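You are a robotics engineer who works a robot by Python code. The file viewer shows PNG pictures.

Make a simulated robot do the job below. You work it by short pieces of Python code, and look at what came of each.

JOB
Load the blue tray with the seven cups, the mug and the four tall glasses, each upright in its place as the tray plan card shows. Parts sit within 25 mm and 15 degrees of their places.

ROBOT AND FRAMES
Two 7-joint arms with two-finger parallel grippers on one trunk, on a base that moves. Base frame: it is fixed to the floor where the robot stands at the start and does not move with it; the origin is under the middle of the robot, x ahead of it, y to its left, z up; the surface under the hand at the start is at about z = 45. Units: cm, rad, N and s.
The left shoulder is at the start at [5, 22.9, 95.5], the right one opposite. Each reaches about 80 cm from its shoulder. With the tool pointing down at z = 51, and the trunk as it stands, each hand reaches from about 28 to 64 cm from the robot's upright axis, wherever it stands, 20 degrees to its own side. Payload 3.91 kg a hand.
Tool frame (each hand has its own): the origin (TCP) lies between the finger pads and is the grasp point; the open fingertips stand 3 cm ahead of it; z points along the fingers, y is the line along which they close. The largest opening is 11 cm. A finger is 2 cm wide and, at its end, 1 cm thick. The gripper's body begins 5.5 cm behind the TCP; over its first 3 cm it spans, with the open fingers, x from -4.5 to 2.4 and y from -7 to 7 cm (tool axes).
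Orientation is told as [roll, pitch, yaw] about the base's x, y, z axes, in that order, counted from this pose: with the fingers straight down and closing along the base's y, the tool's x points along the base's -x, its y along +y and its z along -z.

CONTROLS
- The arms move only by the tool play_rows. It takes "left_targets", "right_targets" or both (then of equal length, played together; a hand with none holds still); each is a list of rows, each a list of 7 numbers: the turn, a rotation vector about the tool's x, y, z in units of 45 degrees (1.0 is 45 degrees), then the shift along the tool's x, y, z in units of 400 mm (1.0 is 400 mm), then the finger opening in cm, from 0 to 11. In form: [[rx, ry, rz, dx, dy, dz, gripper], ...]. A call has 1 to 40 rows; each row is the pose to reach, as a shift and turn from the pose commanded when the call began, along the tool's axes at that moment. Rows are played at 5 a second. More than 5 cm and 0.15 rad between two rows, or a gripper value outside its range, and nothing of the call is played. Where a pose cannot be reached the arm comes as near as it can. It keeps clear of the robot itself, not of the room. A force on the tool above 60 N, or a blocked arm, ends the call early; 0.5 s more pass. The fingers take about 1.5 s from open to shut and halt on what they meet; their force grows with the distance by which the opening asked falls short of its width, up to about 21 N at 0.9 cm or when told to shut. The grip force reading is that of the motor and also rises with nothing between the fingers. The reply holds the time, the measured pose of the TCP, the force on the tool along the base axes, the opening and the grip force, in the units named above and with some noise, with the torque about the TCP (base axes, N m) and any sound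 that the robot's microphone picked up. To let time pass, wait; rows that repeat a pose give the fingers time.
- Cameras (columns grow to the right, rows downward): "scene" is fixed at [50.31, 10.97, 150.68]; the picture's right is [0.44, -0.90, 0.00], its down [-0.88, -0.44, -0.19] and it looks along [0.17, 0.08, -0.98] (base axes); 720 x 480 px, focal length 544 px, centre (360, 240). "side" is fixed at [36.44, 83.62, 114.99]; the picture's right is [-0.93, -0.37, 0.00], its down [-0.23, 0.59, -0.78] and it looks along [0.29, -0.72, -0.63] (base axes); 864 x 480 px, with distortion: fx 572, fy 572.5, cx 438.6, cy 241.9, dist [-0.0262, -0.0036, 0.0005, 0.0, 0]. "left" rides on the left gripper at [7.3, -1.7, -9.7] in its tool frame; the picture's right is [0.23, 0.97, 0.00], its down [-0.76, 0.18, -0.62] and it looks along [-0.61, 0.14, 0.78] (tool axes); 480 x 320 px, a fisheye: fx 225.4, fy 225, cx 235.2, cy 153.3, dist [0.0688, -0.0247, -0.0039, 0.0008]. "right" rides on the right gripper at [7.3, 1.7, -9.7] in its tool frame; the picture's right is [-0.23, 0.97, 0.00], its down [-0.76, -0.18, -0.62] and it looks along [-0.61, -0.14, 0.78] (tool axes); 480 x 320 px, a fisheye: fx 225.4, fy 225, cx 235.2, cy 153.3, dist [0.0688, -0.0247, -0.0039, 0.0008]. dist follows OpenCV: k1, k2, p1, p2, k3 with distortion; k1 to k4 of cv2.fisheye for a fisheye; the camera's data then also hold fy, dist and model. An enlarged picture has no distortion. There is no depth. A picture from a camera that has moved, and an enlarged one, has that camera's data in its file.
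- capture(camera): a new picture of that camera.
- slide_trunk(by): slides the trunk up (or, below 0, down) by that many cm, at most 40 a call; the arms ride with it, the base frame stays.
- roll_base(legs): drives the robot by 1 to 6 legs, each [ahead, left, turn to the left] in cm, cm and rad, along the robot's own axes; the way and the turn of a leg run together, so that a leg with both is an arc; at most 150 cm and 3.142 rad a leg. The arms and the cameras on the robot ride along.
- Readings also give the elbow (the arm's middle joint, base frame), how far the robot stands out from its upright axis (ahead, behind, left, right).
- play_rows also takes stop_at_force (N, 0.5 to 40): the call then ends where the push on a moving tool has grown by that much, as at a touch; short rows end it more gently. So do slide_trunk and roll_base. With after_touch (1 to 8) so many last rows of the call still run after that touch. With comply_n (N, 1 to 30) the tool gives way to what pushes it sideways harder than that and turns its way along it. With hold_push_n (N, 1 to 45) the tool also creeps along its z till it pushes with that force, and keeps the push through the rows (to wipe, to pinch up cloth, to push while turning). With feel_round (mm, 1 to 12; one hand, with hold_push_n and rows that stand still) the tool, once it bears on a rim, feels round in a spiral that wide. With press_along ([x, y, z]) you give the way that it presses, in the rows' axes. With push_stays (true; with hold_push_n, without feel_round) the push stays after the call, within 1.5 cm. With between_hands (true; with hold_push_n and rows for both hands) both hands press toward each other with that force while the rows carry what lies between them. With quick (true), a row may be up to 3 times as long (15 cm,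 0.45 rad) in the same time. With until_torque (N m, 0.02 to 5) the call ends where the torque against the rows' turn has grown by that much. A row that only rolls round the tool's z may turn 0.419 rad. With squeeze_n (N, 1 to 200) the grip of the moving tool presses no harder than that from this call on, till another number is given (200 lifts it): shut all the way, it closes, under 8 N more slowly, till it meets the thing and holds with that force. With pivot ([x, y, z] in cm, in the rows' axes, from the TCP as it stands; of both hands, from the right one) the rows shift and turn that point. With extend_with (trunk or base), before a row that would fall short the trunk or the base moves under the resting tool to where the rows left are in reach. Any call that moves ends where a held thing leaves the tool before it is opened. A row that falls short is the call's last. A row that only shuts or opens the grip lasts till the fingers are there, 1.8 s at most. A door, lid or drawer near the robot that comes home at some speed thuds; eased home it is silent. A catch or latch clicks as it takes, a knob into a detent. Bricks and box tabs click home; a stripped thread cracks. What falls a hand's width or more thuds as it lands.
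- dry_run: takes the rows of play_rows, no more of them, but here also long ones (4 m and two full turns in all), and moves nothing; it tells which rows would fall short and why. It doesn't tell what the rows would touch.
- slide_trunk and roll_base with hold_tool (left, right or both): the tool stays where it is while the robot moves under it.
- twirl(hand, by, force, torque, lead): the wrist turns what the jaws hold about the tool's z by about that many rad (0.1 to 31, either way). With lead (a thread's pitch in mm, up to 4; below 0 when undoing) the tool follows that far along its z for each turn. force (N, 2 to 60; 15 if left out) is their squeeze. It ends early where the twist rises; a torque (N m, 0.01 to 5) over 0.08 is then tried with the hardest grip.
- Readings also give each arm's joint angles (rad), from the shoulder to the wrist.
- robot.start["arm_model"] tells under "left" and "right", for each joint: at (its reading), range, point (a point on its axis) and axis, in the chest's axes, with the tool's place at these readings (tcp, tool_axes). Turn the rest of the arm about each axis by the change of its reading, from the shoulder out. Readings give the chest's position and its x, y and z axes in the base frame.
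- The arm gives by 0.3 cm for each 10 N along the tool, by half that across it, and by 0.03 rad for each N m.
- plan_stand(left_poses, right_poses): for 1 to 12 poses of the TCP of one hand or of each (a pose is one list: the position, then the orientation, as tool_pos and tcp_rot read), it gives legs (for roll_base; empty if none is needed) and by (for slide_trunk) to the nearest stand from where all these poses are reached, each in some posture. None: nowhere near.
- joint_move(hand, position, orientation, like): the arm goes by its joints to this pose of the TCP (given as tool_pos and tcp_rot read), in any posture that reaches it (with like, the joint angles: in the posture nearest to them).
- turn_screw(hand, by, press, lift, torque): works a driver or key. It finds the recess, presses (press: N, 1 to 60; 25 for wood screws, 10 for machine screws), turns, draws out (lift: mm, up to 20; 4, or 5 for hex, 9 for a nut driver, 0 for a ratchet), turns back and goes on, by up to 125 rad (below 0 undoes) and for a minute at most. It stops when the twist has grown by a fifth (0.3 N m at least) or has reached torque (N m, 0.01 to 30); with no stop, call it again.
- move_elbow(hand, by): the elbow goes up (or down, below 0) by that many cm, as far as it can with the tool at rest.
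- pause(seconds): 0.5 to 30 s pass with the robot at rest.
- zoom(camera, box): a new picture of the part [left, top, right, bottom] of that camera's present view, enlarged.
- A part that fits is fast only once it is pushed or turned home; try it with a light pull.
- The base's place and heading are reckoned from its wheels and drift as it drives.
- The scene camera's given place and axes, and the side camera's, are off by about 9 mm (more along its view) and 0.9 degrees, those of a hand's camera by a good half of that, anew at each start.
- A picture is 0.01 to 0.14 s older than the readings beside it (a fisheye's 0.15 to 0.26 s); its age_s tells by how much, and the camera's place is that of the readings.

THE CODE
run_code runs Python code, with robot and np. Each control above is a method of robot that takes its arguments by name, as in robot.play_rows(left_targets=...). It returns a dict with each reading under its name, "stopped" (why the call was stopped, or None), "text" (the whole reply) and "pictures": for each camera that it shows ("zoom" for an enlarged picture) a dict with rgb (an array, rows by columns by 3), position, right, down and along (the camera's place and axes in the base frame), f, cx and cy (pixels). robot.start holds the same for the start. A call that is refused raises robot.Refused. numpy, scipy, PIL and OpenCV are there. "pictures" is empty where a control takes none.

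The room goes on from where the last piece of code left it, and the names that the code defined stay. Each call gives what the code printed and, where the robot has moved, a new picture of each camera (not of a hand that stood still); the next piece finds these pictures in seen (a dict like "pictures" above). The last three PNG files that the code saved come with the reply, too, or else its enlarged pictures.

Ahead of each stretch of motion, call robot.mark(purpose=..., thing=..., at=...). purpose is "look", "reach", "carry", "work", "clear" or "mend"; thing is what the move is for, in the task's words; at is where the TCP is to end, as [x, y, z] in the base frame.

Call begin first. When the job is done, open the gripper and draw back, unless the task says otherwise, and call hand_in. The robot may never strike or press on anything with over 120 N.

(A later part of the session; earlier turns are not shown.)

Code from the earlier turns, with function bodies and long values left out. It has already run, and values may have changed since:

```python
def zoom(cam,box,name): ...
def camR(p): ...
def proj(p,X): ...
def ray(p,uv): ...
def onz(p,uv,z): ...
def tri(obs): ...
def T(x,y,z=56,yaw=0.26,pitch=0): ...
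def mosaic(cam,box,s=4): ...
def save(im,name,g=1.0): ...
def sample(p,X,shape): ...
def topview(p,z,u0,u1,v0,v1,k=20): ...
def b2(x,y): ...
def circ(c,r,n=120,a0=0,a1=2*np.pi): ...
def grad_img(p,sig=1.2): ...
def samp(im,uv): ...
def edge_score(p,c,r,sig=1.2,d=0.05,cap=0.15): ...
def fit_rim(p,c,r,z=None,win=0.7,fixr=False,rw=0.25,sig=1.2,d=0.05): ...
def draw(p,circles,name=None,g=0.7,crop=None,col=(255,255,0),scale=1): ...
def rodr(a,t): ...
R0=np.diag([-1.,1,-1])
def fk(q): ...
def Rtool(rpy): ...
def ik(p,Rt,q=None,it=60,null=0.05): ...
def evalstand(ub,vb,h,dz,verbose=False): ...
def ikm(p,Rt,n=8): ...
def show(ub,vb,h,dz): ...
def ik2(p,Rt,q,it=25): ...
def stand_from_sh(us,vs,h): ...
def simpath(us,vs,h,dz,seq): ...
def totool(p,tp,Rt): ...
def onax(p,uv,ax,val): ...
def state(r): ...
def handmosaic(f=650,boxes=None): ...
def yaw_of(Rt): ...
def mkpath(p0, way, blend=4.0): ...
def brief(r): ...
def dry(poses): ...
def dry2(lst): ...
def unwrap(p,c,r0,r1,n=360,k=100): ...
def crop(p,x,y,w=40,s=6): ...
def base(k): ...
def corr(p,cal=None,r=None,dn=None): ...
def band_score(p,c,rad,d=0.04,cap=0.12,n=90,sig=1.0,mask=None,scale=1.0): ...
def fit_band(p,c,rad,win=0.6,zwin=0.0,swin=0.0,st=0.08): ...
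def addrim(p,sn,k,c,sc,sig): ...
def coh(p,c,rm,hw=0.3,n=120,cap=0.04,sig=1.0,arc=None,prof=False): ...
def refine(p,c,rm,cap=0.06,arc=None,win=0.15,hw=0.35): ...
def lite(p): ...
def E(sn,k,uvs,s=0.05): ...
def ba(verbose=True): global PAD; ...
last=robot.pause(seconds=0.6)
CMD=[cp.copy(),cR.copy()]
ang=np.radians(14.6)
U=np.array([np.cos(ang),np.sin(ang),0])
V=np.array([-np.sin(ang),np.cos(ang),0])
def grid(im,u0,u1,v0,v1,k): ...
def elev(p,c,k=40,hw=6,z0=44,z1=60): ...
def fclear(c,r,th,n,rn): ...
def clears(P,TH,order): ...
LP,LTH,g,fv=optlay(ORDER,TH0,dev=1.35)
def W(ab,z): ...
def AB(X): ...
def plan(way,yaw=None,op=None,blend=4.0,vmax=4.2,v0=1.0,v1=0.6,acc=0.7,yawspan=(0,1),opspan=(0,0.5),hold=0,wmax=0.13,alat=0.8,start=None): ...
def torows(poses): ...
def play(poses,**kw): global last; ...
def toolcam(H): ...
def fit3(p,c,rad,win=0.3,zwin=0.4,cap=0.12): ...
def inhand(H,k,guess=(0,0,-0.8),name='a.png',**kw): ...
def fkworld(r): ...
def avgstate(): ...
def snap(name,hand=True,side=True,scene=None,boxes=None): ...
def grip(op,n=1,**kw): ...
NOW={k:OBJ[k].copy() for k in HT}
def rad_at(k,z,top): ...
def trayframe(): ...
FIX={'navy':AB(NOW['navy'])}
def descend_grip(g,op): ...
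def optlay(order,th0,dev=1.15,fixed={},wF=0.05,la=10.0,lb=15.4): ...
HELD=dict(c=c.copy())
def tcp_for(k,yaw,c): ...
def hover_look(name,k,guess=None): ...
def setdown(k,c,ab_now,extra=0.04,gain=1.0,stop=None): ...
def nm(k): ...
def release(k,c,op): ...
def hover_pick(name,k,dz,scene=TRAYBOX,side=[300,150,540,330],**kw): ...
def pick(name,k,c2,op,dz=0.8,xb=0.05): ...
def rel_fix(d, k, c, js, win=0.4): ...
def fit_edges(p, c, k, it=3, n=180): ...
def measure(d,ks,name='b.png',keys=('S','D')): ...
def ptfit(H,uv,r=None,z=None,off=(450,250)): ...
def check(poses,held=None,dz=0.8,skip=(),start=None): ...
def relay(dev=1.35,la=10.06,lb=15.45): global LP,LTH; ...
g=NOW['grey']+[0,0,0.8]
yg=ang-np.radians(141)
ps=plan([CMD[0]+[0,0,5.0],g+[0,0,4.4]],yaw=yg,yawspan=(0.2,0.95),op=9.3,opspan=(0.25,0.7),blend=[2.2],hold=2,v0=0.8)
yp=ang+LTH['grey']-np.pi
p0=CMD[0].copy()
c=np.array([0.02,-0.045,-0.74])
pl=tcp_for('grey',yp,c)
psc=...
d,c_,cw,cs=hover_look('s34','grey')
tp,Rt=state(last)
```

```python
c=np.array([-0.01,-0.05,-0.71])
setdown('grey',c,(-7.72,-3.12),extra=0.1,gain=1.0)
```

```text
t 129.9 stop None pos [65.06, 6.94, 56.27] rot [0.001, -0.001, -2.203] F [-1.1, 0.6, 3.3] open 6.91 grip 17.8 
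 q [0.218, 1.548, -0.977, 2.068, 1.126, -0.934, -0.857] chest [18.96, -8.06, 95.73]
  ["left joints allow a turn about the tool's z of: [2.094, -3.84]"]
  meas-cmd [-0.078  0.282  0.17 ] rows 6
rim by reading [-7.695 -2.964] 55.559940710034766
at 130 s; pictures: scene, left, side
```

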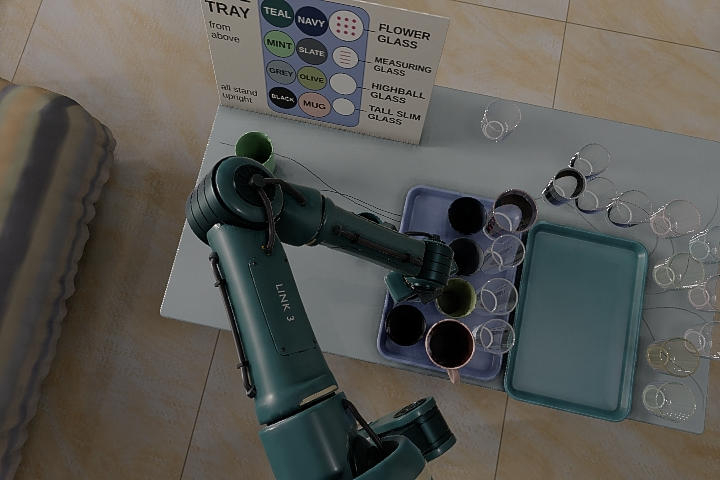

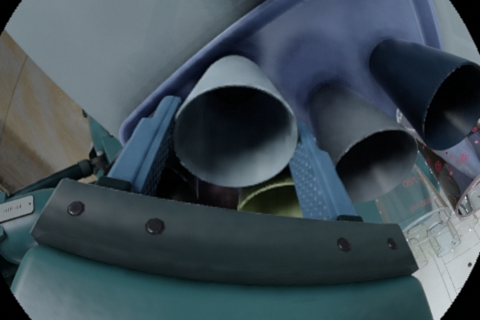

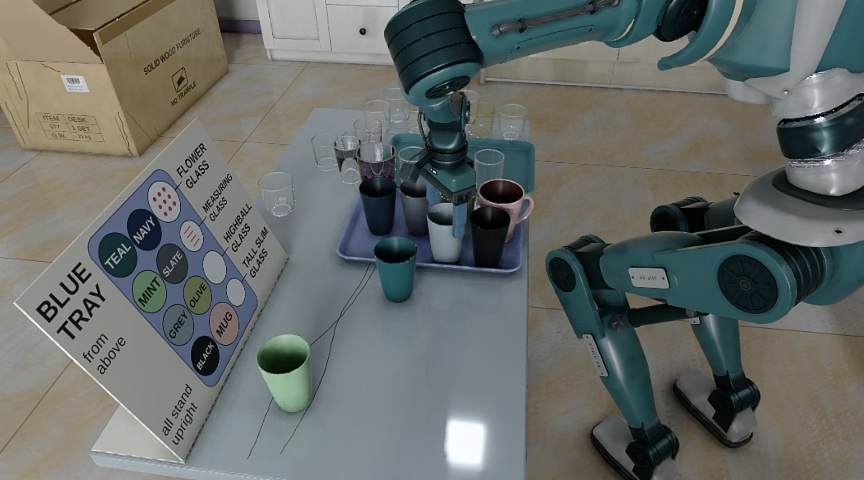

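```python
release('grey',c,7.9)
g=NOW['mint']+[0,0,0.8]; yg=ang-np.radians(125)
ps=plan([CMD[0]+[0,0,5.2],g+[0,0,4.4]],yaw=yg,yawspan=(0.15,0.95),op=9.3,opspan=(0.15,0.6),blend=[2.2],hold=2,v0=0.8); m=check(ps); dry(ps+plan([g],start=ps[-1]))
robot.mark(purpose='reach',thing='mint cup',at=[float(x) for x in g])
play(ps)
d,c2=hover_pick('s35','mint',0.8,scene=[370,150,560,385],side=[300,120,540,330]); measure(d,['navy','slate','olive','black','grey'])
```

```text
t 130.5 stop None pos [65.11, 6.74, 56.19] rot [0.0, -0.002, -2.193] F [0.9, -0.3, 0.0] open 7.94 grip 0.2 
 q [0.218, 1.546, -0.977, 2.066, 1.124, -0.932, -0.848] chest [18.98, -8.06, 95.72]
  ["left joints allow a turn about the tool's z of: [2.094, -3.84]"]
  meas-cmd [-0.028  0.082  0.09 ] rows 1
rows 19 clear {'Folive': 1.25, 'Fblack': 1.27, 'Fgrey': 0.1, 'Fslate': 1.07} midway {}
23 every row is in reach
t 134.4 stop None pos [73.9, 44.16, 60.36] rot [0.0, -0.005, -1.934] F [0.5, 0.2, -0.3] open 9.25 grip 0.1 
 q [0.641, 1.772, -1.799, 1.026, 2.557, -0.815, -2.442] chest [18.98, -8.06, 95.72]
  ["left joints allow a turn about the tool's z of: [0.524, -5.585]"]
  meas-cmd [-0.041  0.028  0.039] rows 19
rim in hand (fwd,left,up) [-0.126  0.196 -5.386] 0.65
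expected [-0.007  0.024 -5.22 ] at known height [-0.205  0.175 -5.22 ] world [74.152 44.265 55.12 ] map [73.941 44.132 55.121]
navy [array([-0.61, 10.68]), array([-0.43, 10.7 ])] want [-0.602 10.673]
slate [array([0.19, 3.18]), array([0.37, 3.13])] want [0.191 3.175]
olive [array([ 0.02, -4.3 ]), array([ 0.25, -4.31])] want [ 0.11 -4.32]
black [array([ -7.73, -10.79]), array([ -7.57, -10.81])] want [ -7.73 -10.81]
grey [array([-7.61, -3.12]), array([-7.46, -3.16])] want [-7.55 -3.05]
at 134 s; pictures: scene, left, side, a.png, b.png
```

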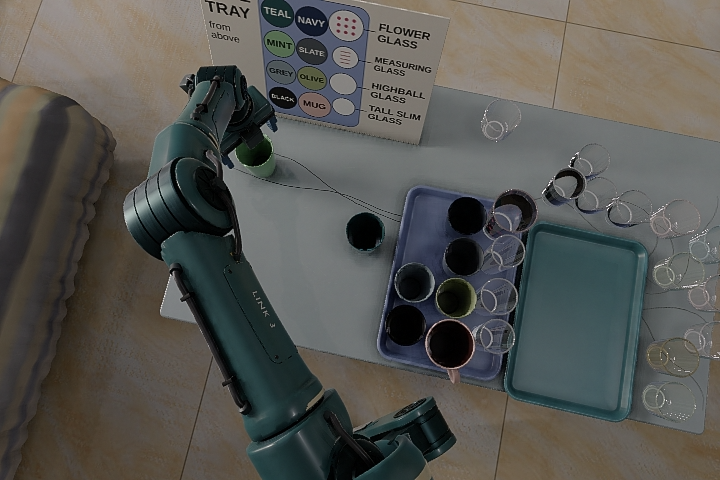

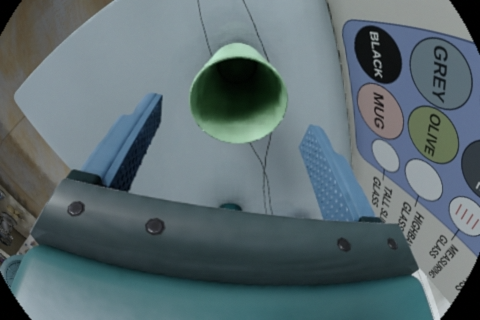

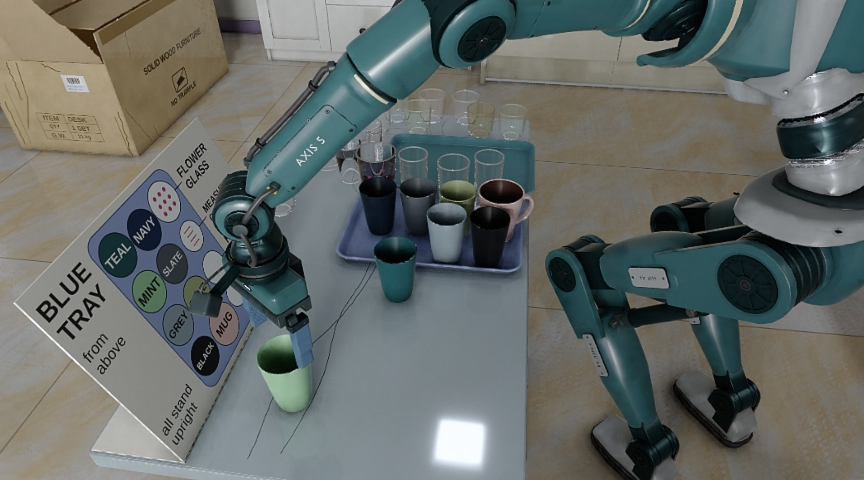

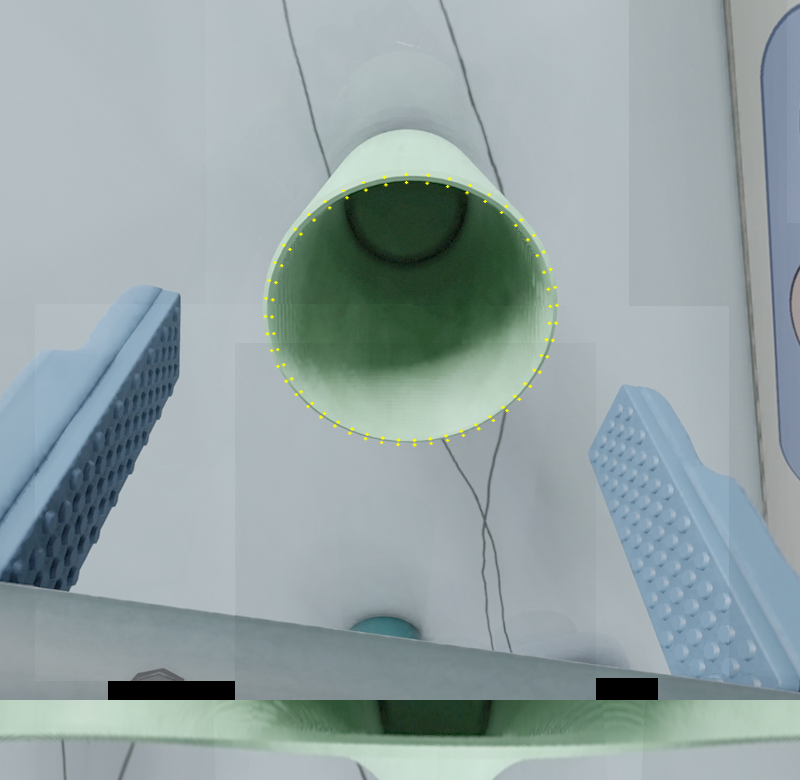

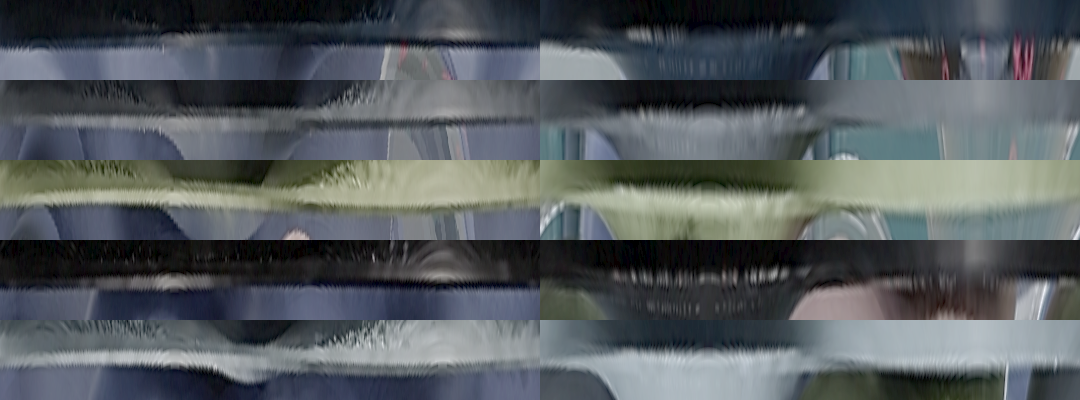

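```python
FIX['grey']=np.array([-7.58,-3.13]); NOW['grey']=W(FIX['grey'],55.45)
c=pick('s36','mint',np.array([-0.24,0.16,-5.22]),6.15,xb=0.03)
relay(dev=1.25,la=10.12,lb=15.5)
yp=ang+LTH['mint']-np.pi; pl=tcp_for('mint',yp,c); print(pl)
p0=CMD[0].copy()
psc=plan([p0+[0,0,4.4],W((-11,14),60.6),pl+[0,0,4.3]+0.9*V+1.0*U,pl+[0,0,1.5]],yaw=yp,blend=[2.2,6,1.5],hold=2,vmax=3.8); m=check(psc,'mint'); dry(psc)
check(psc+plan([pl],start=psc[-1],op=7.8),'mint')
```

```text
t 136.7 stop None pos [74.24, 44.38, 55.94] rot [-0.002, 0.001, -1.929] F [0.3, -0.5, -1.1] open 6.93 grip 18.8 
 q [0.642, 1.62, -1.944, 0.876, 2.751, -0.775, -2.546] chest [18.98, -8.06, 95.72]
  ["left joints allow a turn about the tool's z of: [0.349, -5.585]"]
  meas-cmd [0.01  0.067 0.039] rows 6
rim in hand (fwd,left,up) [ 0.062 -0.076 -0.549] 0.58
mint [-7.7   4.73] dev 0.44 40
teal [-7.7  13.08] dev 0.79 40
{'Fmint-navy': 0.72, 'mint-grey': 0.72, 'teal-navy': 0.36}
[72.565  8.927 55.979]
rows 22 clear {'tray': -0.34, 'Fnavy': 1.36, 'slate': 1.01, 'Fslate': 1.8, 'grey': 0.92, 'Fgrey': 1.66} midway {}
22 every row is in reach
rows 24 clear {'tray': -0.34, 'Fnavy': 0.59, 'slate': 0.91, 'Fslate': 1.75, 'grey': 0.82, 'Fgrey': 1.59} midway {}
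at 137 s; pictures: scene, left, side, a.png
```

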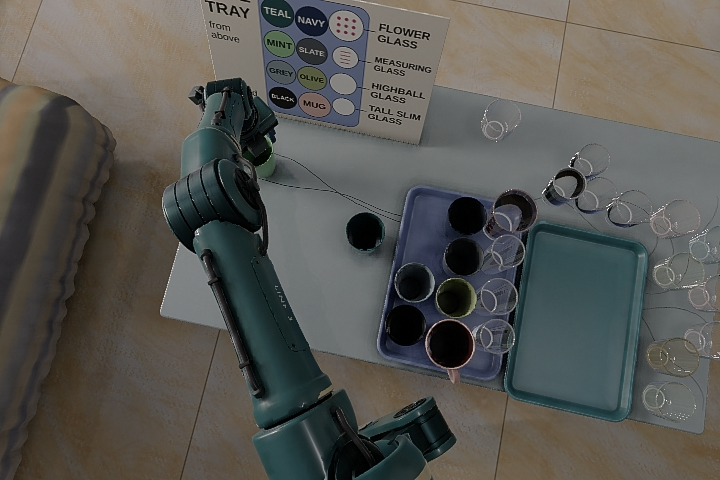

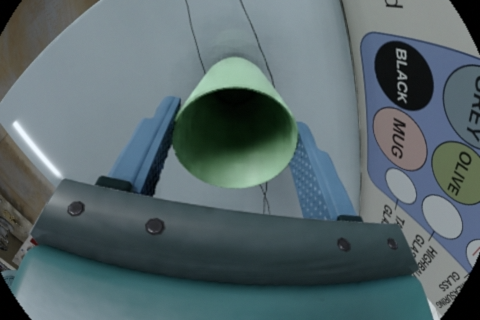

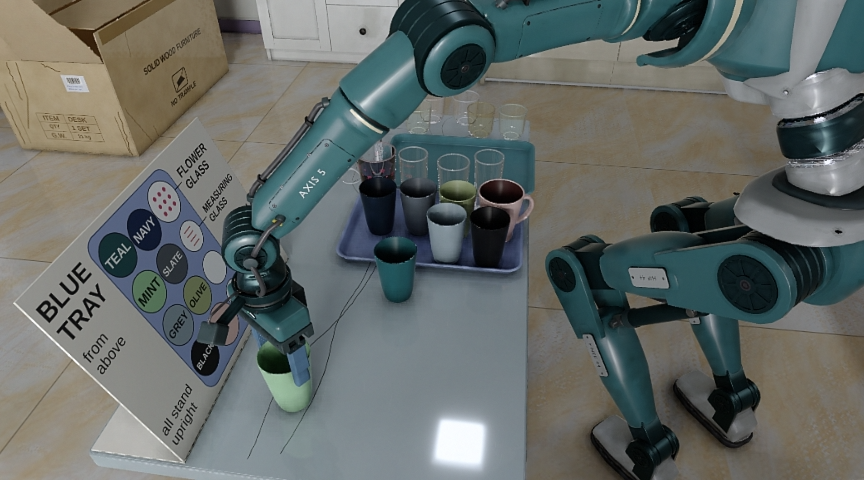

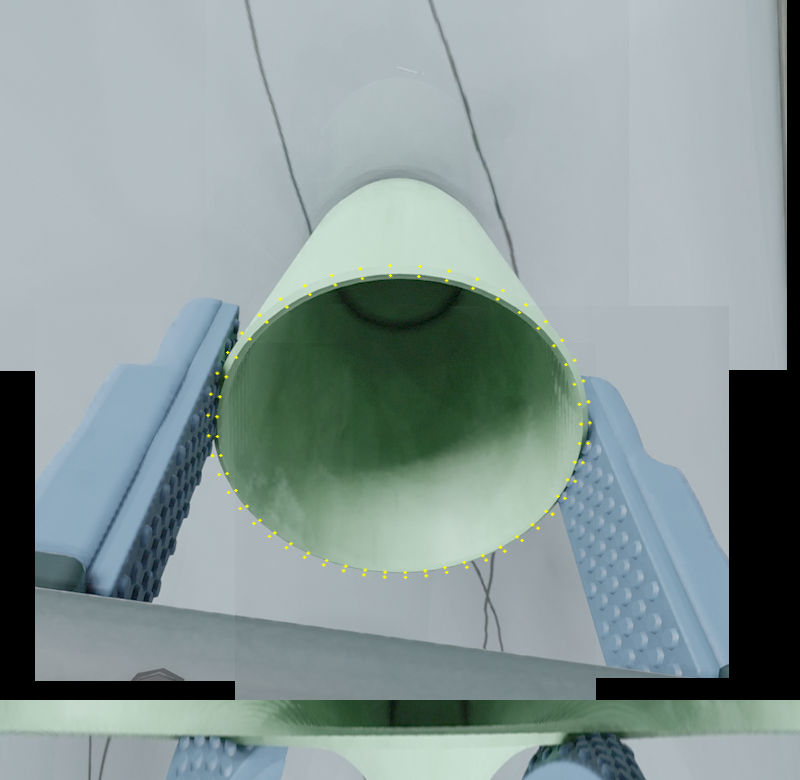

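```python
c=np.array([0.1,-0.045,-0.74]); HELD['c']=c.copy(); LP['mint']=np.array([-7.68,4.62]); pl=tcp_for('mint',yp,c)
psc=plan([p0+[0,0,4.4],W((-11,14),60.6),pl+[0,0,4.3]+0.9*V+1.0*U,pl+[0,0,1.5]],yaw=yp,blend=[2.2,6,1.5],hold=2,vmax=3.8); m=check(psc,'mint')
robot.mark(purpose='carry',thing='mint cup',at=[float(x) for x in pl])
play(psc); d,c_,cw,cs=hover_look('s37','mint'); e=rel_fix(d,'mint',c,['grey','slate','navy']); tp,Rt=state(last); print(AB(tp+Rt@R0@c))
```

```text
rows 22 clear {'tray': -0.3, 'Fnavy': 1.46, 'slate': 1.04, 'Fslate': 1.76, 'grey': 0.84, 'Fgrey': 1.59} midway {}
t 141.3 stop None pos [72.39, 9.02, 57.71] rot [0.0, 0.001, -2.19] F [-0.2, -0.1, -0.1] open 6.93 grip 18.4 
 q [0.548, 1.548, -1.18, 1.847, 1.351, -0.974, -1.141] chest [18.99, -8.05, 95.72]
  ["left joints allow a turn about the tool's z of: [1.745, -4.014]"]
  meas-cmd [-0.073  0.09   0.04 ] rows 22
rim in hand (fwd,left,up) [ 0.076 -0.033 -0.653] 0.66
rim by reading [72.319  8.977 57.057] [-7.792  4.598] by side cam [-7.675  4.278] want [-7.68  4.62]
 via grey hand is off by (a,b) [ 0.124 -0.338] 0.26
 via slate hand is off by (a,b) [-0.396  0.515] 0.3
 via navy hand is off by (a,b) [-0.136 -0.264] 0.55
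[-7.786  4.572]
at 141 s; pictures: scene, left, side, a.png, c.png, b.png
```

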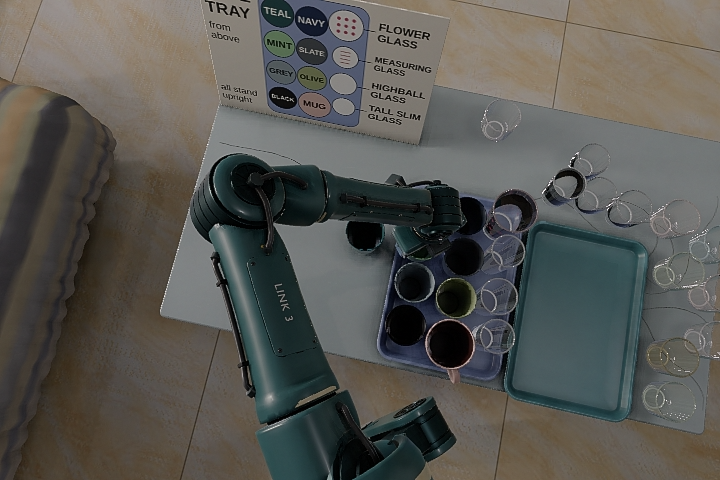

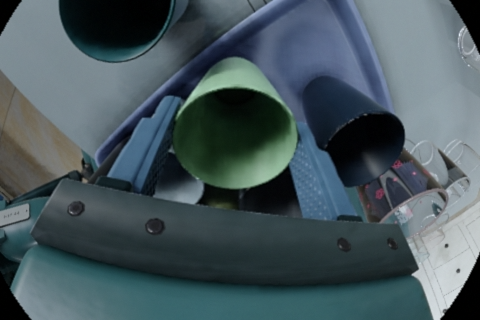

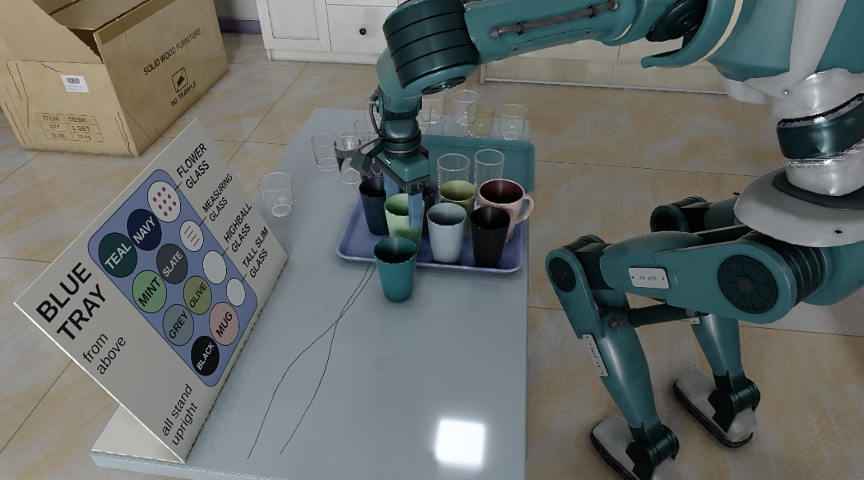

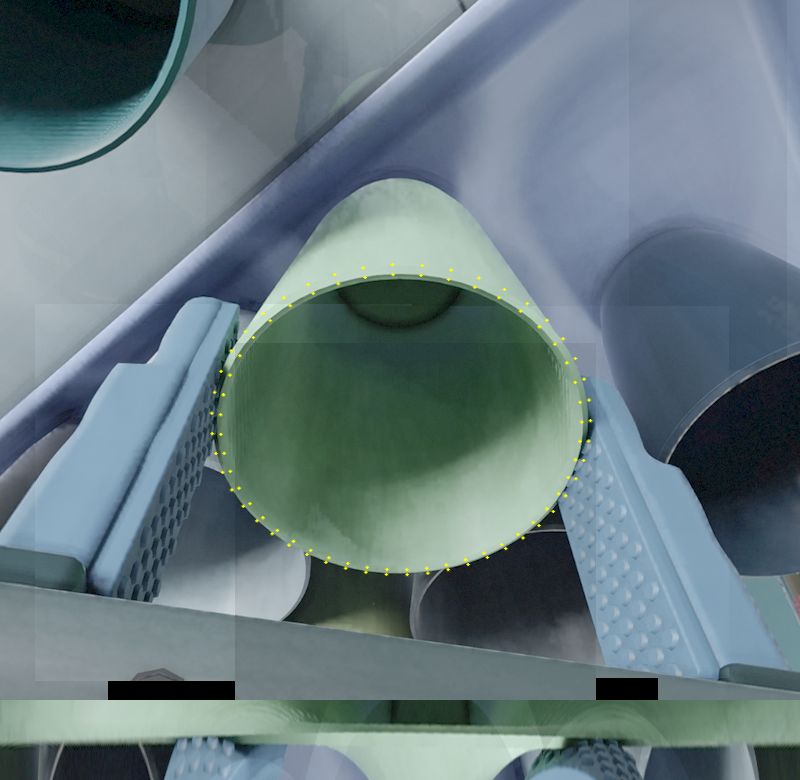

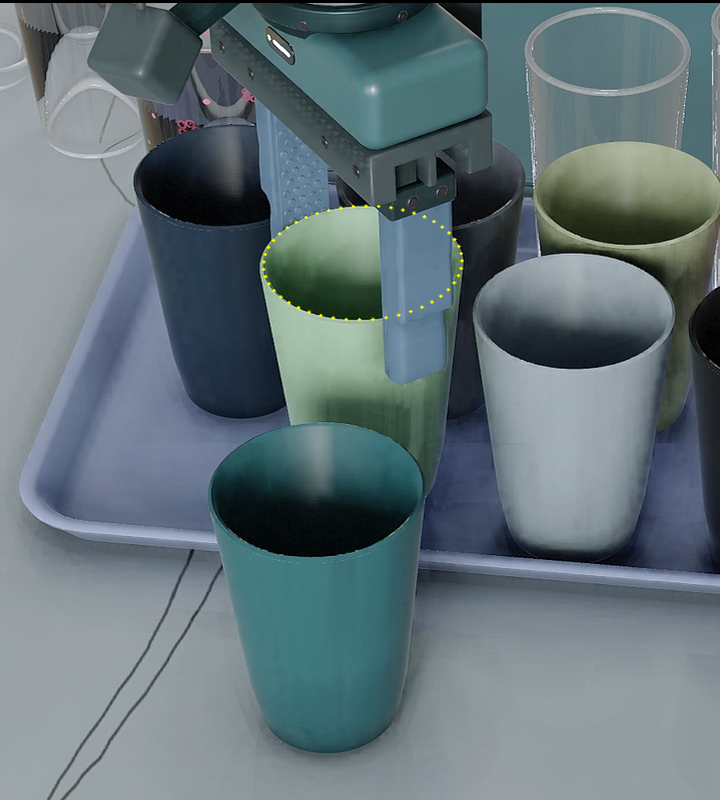

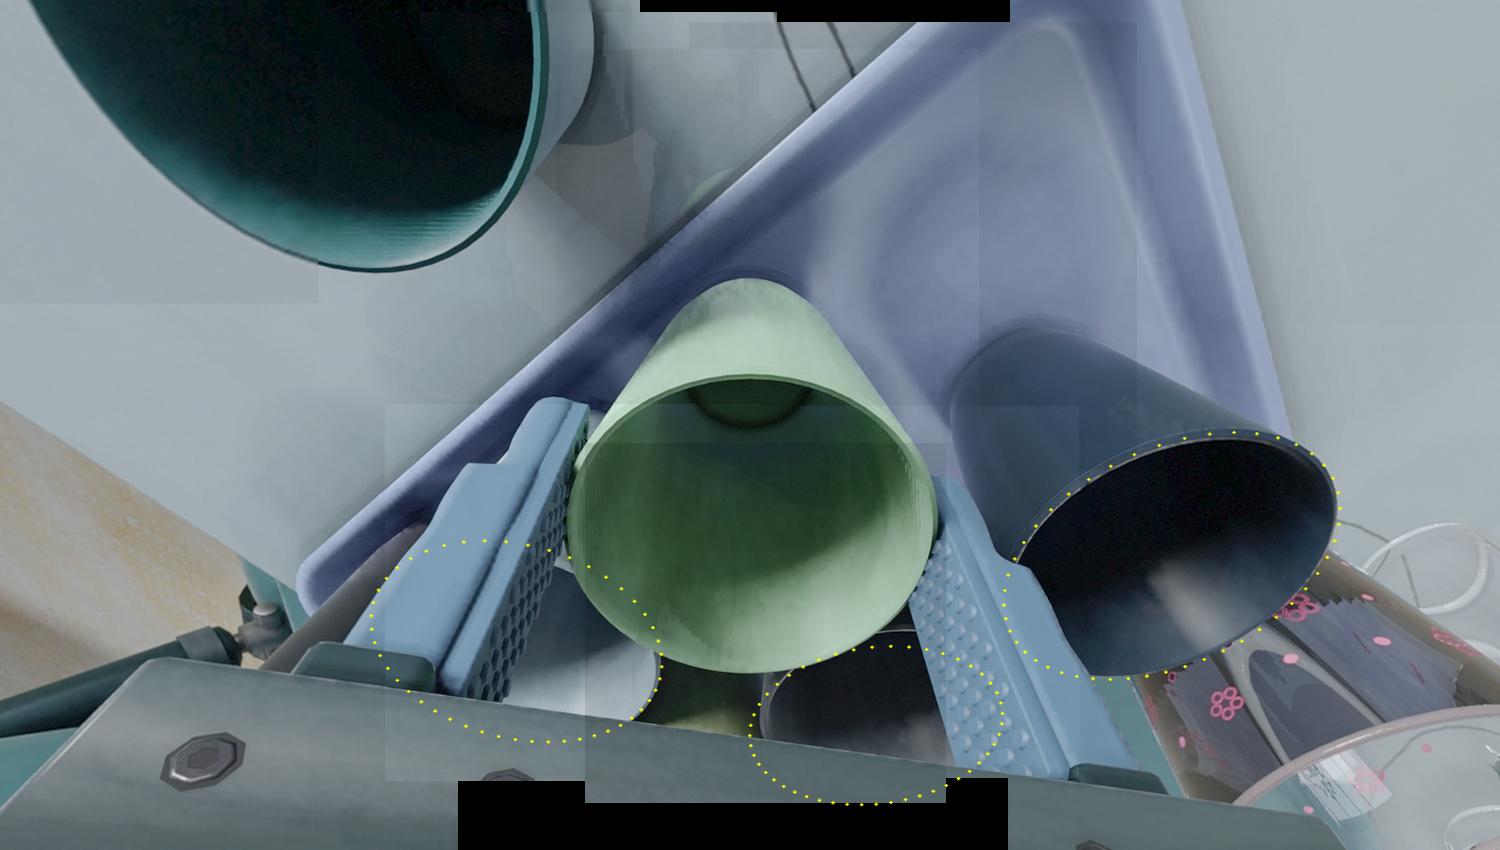

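```python
c=np.array([0.09,-0.04,-0.70])
setdown('mint',c,(-7.87,4.31),extra=0.08,gain=1.0)
```

```text
t 142.6 stop None pos [72.8, 8.88, 56.09] rot [0.0, 0.001, -2.19] F [-0.9, -0.5, 5.0] open 6.93 grip 18.5 
 q [0.536, 1.508, -1.187, 1.794, 1.339, -0.956, -1.155] chest [18.95, -8.07, 95.74]
  ["left joints allow a turn about the tool's z of: [1.745, -4.014]"]
  meas-cmd [-0.011  0.056  0.08 ] rows 6
rim by reading [-7.55   4.945] 55.38991035001497
at 143 s; pictures: scene, left, side
```

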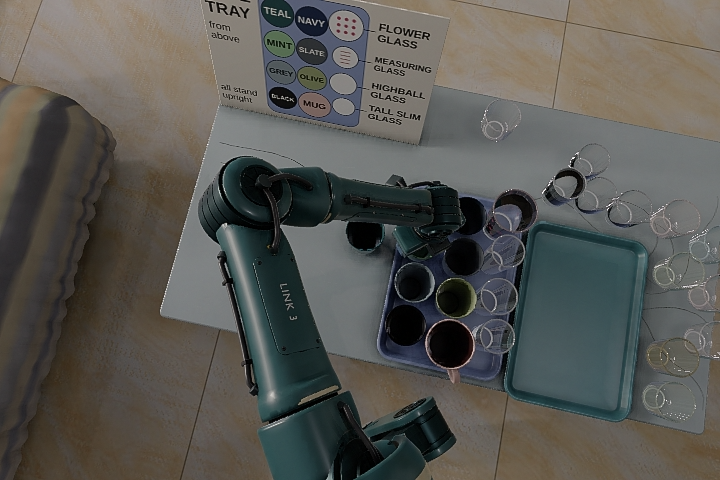

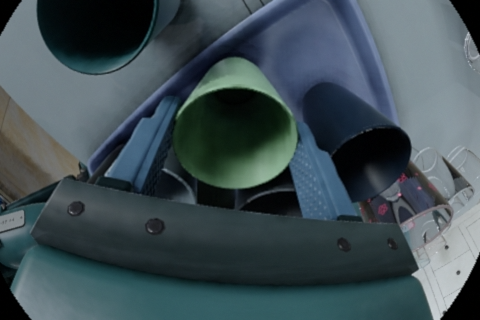

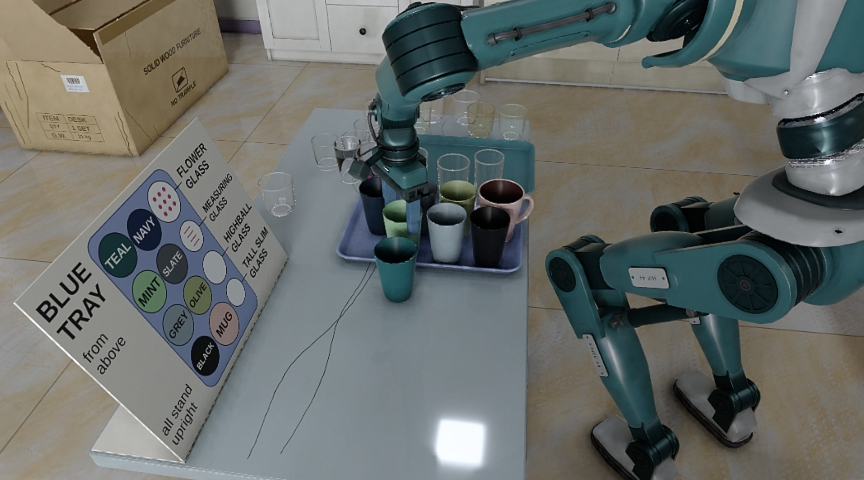

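```python
release('mint',c,7.8)
g=NOW['teal']+[0,0,0.8]
ps=plan([CMD[0]+[0,0,4.8],g+[0,0,4.4]],op=9.2,opspan=(0.3,0.8),blend=[2.0],hold=2,v0=0.8); m=check(ps); dry(ps+plan([g],start=ps[-1])); check(ps+plan([g],start=ps[-1]))
robot.mark(purpose='reach',thing='teal cup',at=[float(x) for x in g])
play(ps)
d,c2=hover_pick('s38','teal',0.8,scene=[370,150,560,385],side=[300,120,540,330]); measure(d,['navy','slate','grey','mint'])
```

```text
t 143.6 stop None pos [72.79, 8.9, 56.09] rot [0.0, 0.001, -2.19] F [-0.1, 0.3, 0.0] open 7.84 grip 0.0 
 q [0.536, 1.51, -1.187, 1.798, 1.339, -0.955, -1.154] chest [18.98, -8.06, 95.72]
  ["left joints allow a turn about the tool's z of: [1.745, -4.014]"]
  meas-cmd [-0.021  0.076  0.08 ] rows 1
rows 12 clear {'Fmint': 0.25, 'Fgrey': 1.66, 'Fnavy': 0.33, 'Fslate': 1.81} midway {'Fmint': 1.99}
16 every row is in reach
rows 16 clear {'Fmint': 0.25, 'Fteal': 1.02, 'Fgrey': 1.66, 'Fnavy': 0.33, 'Fslate': 1.81} midway {'Fmint': 1.9}
t 146.1 stop None pos [69.21, 18.92, 60.31] rot [0.003, 0.003, -2.189] F [-0.4, 0.4, 0.3] open 9.22 grip 0.1 
 q [0.469, 1.861, -1.321, 1.936, 1.536, -0.703, -1.368] chest [18.99, -8.06, 95.72]
  ["left joints allow a turn about the tool's z of: [1.571, -4.363]"]
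  meas-cmd [-0.062  0.198 -0.035] rows 12
rim in hand (fwd,left,up) [-0.168  0.236 -5.01 ] 0.72
expected [ 0.071  0.075 -5.183] at known height [-0.084  0.26  -5.183] world [69.512 18.741 55.145] map [69.272 18.722 55.145]
navy [array([-0.61, 10.68]), array([-0.43, 10.68])] want [-0.602 10.673]
slate [array([0.19, 3.18]), array([0.4 , 3.13])] want [0.191 3.175]
grey [array([-7.61, -3.12]), array([-7.46, -3.16])] want [-7.58 -3.13]
mint [array([-7.66,  4.77]), array([-7.53,  4.7 ])] want [-7.68  4.62]
at 146 s; pictures: scene, left, side, a.png, b.png
```

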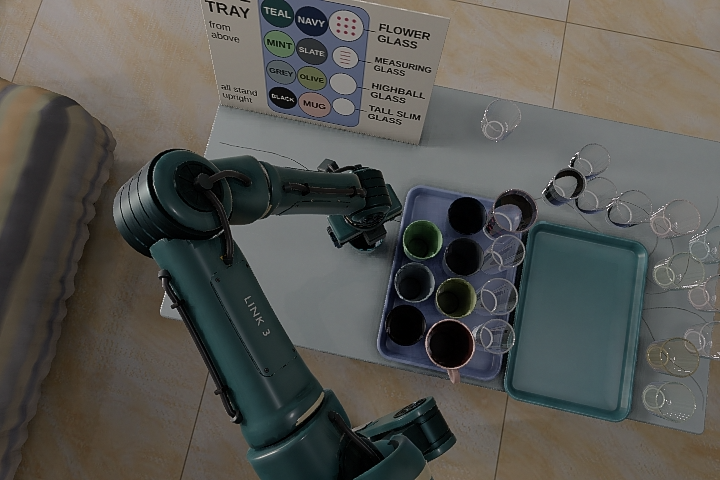

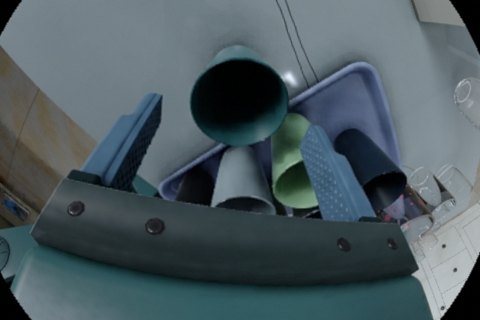

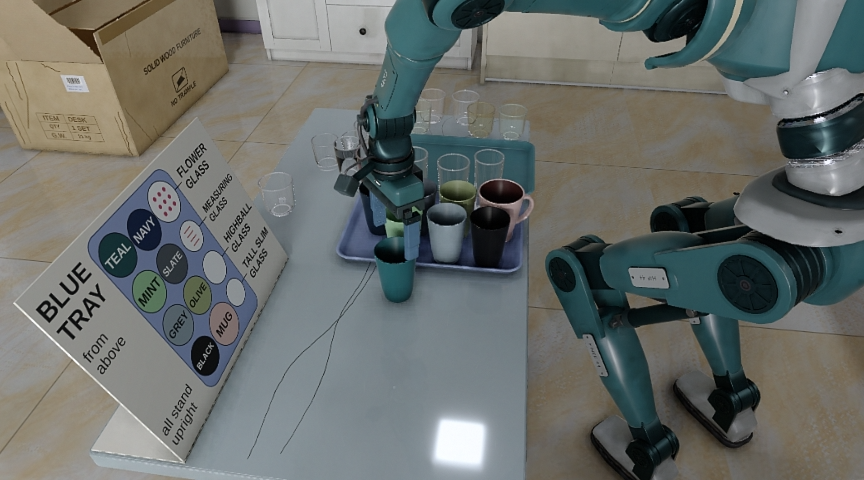

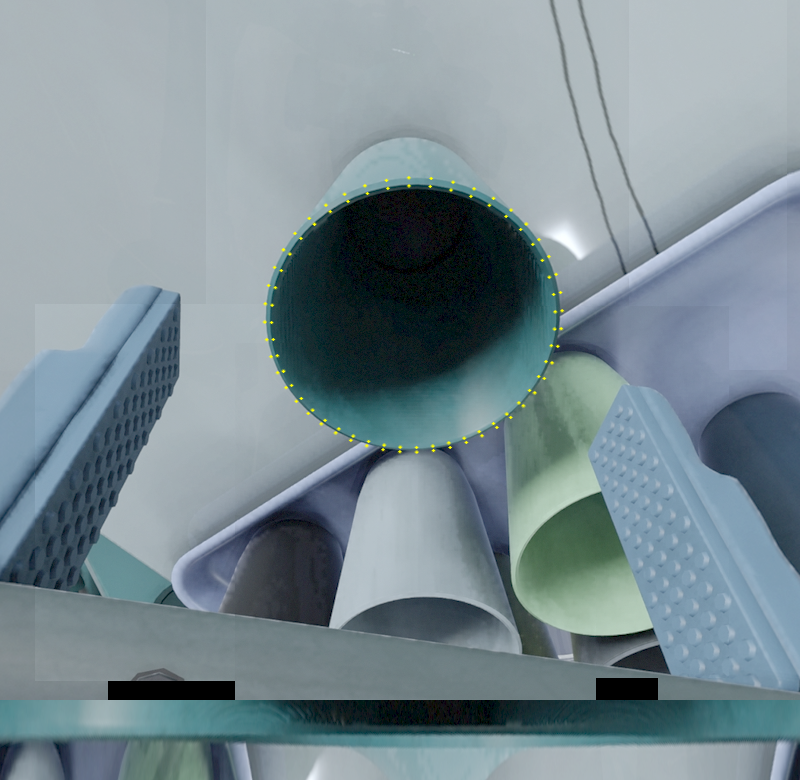

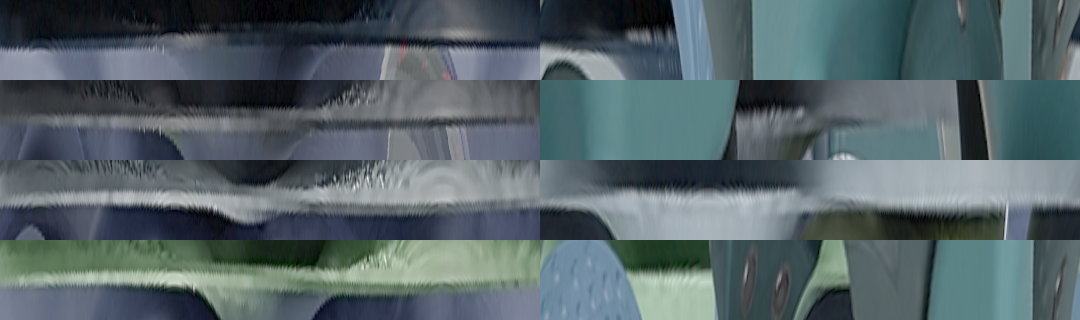

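```python
FIX['mint']=np.array([-7.66,4.73]); NOW['mint']=W(FIX['mint'],55.45)
c=pick('s39','teal',np.array([-0.08,0.23,-5.17]),6.15,xb=0.03)
LP['teal']=np.array([-7.70,13.0])
pl=tcp_for('teal',yp,c); print(pl)
p0=CMD[0].copy()
psc=plan([p0+[0,0,4.4],W((-14,12.5),60.6),pl+[0,0,4.3]+0.8*V+0.4*U,pl+[0,0,1.5]+0.2*U],yaw=yp,blend=[2.2,4,1.5],hold=2,vmax=3.5); m=check(psc,'teal'); dry(psc)
check(psc+plan([pl],start=psc[-1],op=7.9),'teal')
```

```text
t 147.9 stop None pos [69.46, 18.71, 55.95] rot [0.003, 0.002, -2.189] F [-0.3, 0.5, -1.2] open 7.01 grip 18.0 
 q [0.433, 1.738, -1.351, 1.836, 1.47, -0.649, -1.332] chest [18.98, -8.05, 95.72]
  ["left joints allow a turn about the tool's z of: [1.571, -4.363]"]
  meas-cmd [-0.101  0.059 -0.025] rows 6
rim in hand (fwd,left,up) [-0.069 -0.068 -0.57 ] 0.67
[80.489 10.91  56.   ]
rows 15 clear {'mint': 1.43, 'tray': -0.31, 'navy': 0.41, 'Fnavy': 1.85} midway {'mint': 1.99}
15 every row is in reach
rows 17 clear {'mint': 1.14, 'Fmint': 1.74, 'tray': -0.31, 'navy': 0.25, 'Fnavy': 1.7} midway {'mint': 1.85}
at 148 s; pictures: scene, left, side, a.png
```

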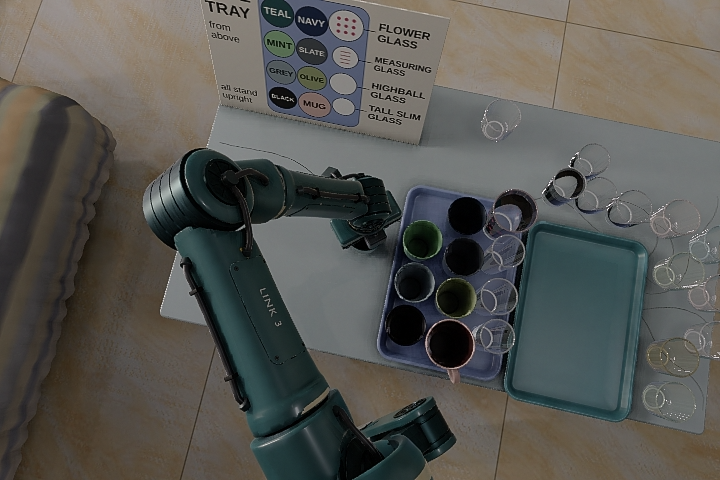

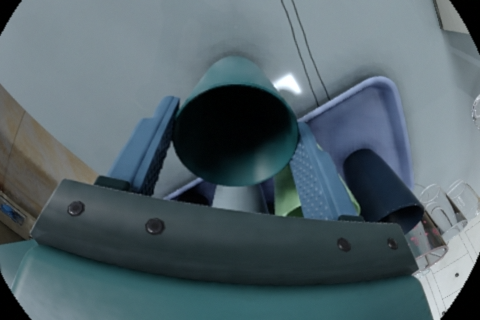

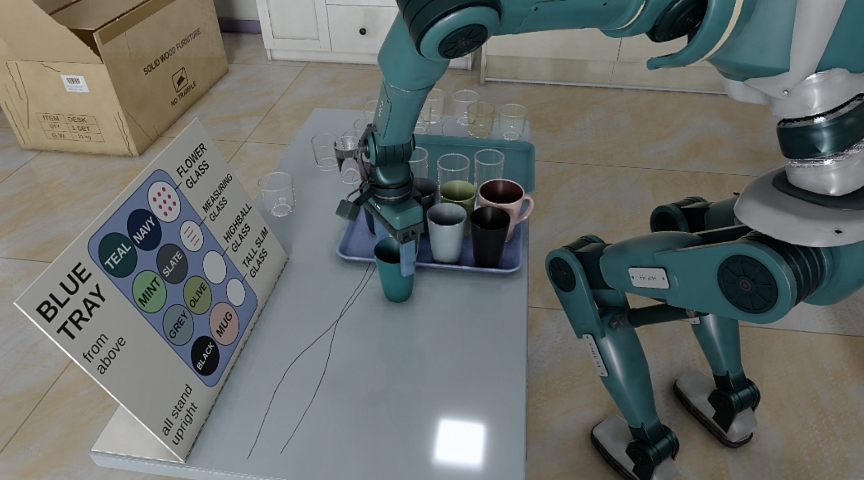

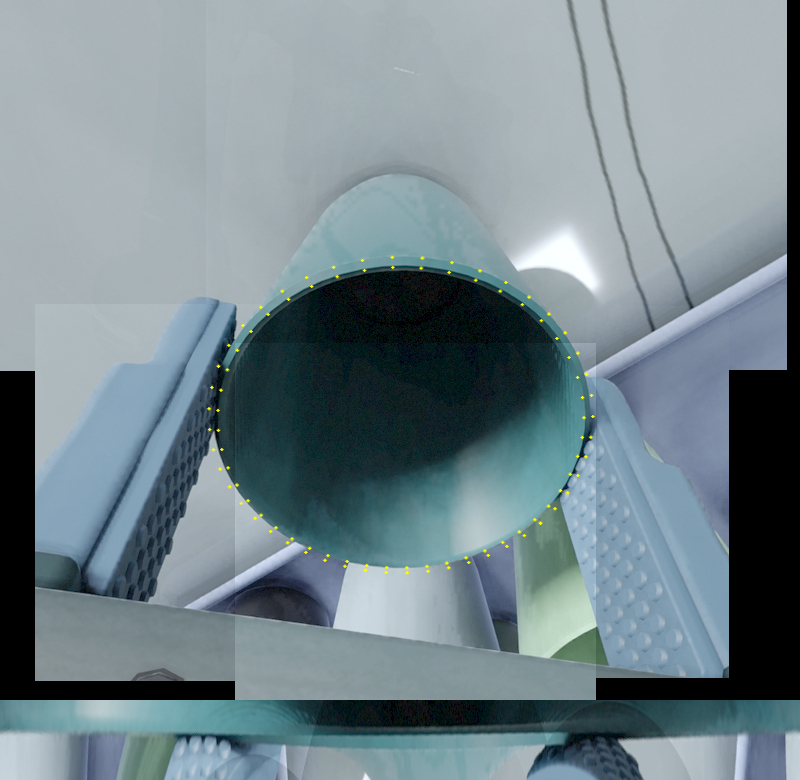

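```python
c=np.array([-0.04,-0.05,-0.71]); HELD['c']=c.copy(); pl=tcp_for('teal',yp,c)
psc=plan([p0+[0,0,4.4],W((-14,12.5),60.6),pl+[0,0,4.3]+0.8*V+0.5*U,pl+[0,0,1.5]+0.28*U],yaw=yp,blend=[2.2,4,1.5],hold=2,vmax=3.5); m=check(psc,'teal')
robot.mark(purpose='carry',thing='teal cup',at=[float(x) for x in pl])
play(psc); d,c_,cw,cs=hover_look('s40','teal'); e=rel_fix(d,'teal',c,['mint','navy']); tp,Rt=state(last); print(AB(tp+Rt@R0@c))
Hc=corr(d['H'],r=last); draw(Hc,[(NOW[j],3.56) for j in ('mint','navy','slate')],'b.png',0.5,crop=[300,450,1500,1000])
```

```text
rows 15 clear {'mint': 1.54, 'tray': -0.27, 'navy': 0.49, 'Fnavy': 1.95} midway {}
t 151.1 stop None pos [80.7, 11.14, 57.74] rot [0.003, 0.002, -2.189] F [-0.3, 0.4, -0.4] open 7.01 grip 18.7 
 q [0.578, 1.422, -1.065, 1.485, 1.473, -1.079, -1.452] chest [18.99, -8.05, 95.72]
  ["left joints allow a turn about the tool's z of: [1.396, -4.363]"]
  meas-cmd [-0.061  0.125  0.1  ] rows 15
rim in hand (fwd,left,up) [-0.054 -0.063 -0.667] 0.71
rim by reading [80.682 11.22  57.073] [-7.854 13.257] by side cam [-7.866 13.012] want [-7.7 13. ]
 via mint hand is off by (a,b) [-0.14  -0.165] 0.37
 via navy hand is off by (a,b) [-0.495  0.518] 0.33
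[-7.836 13.255]
at 151 s; pictures: scene, left, side, a.png, c.png, b.png
```

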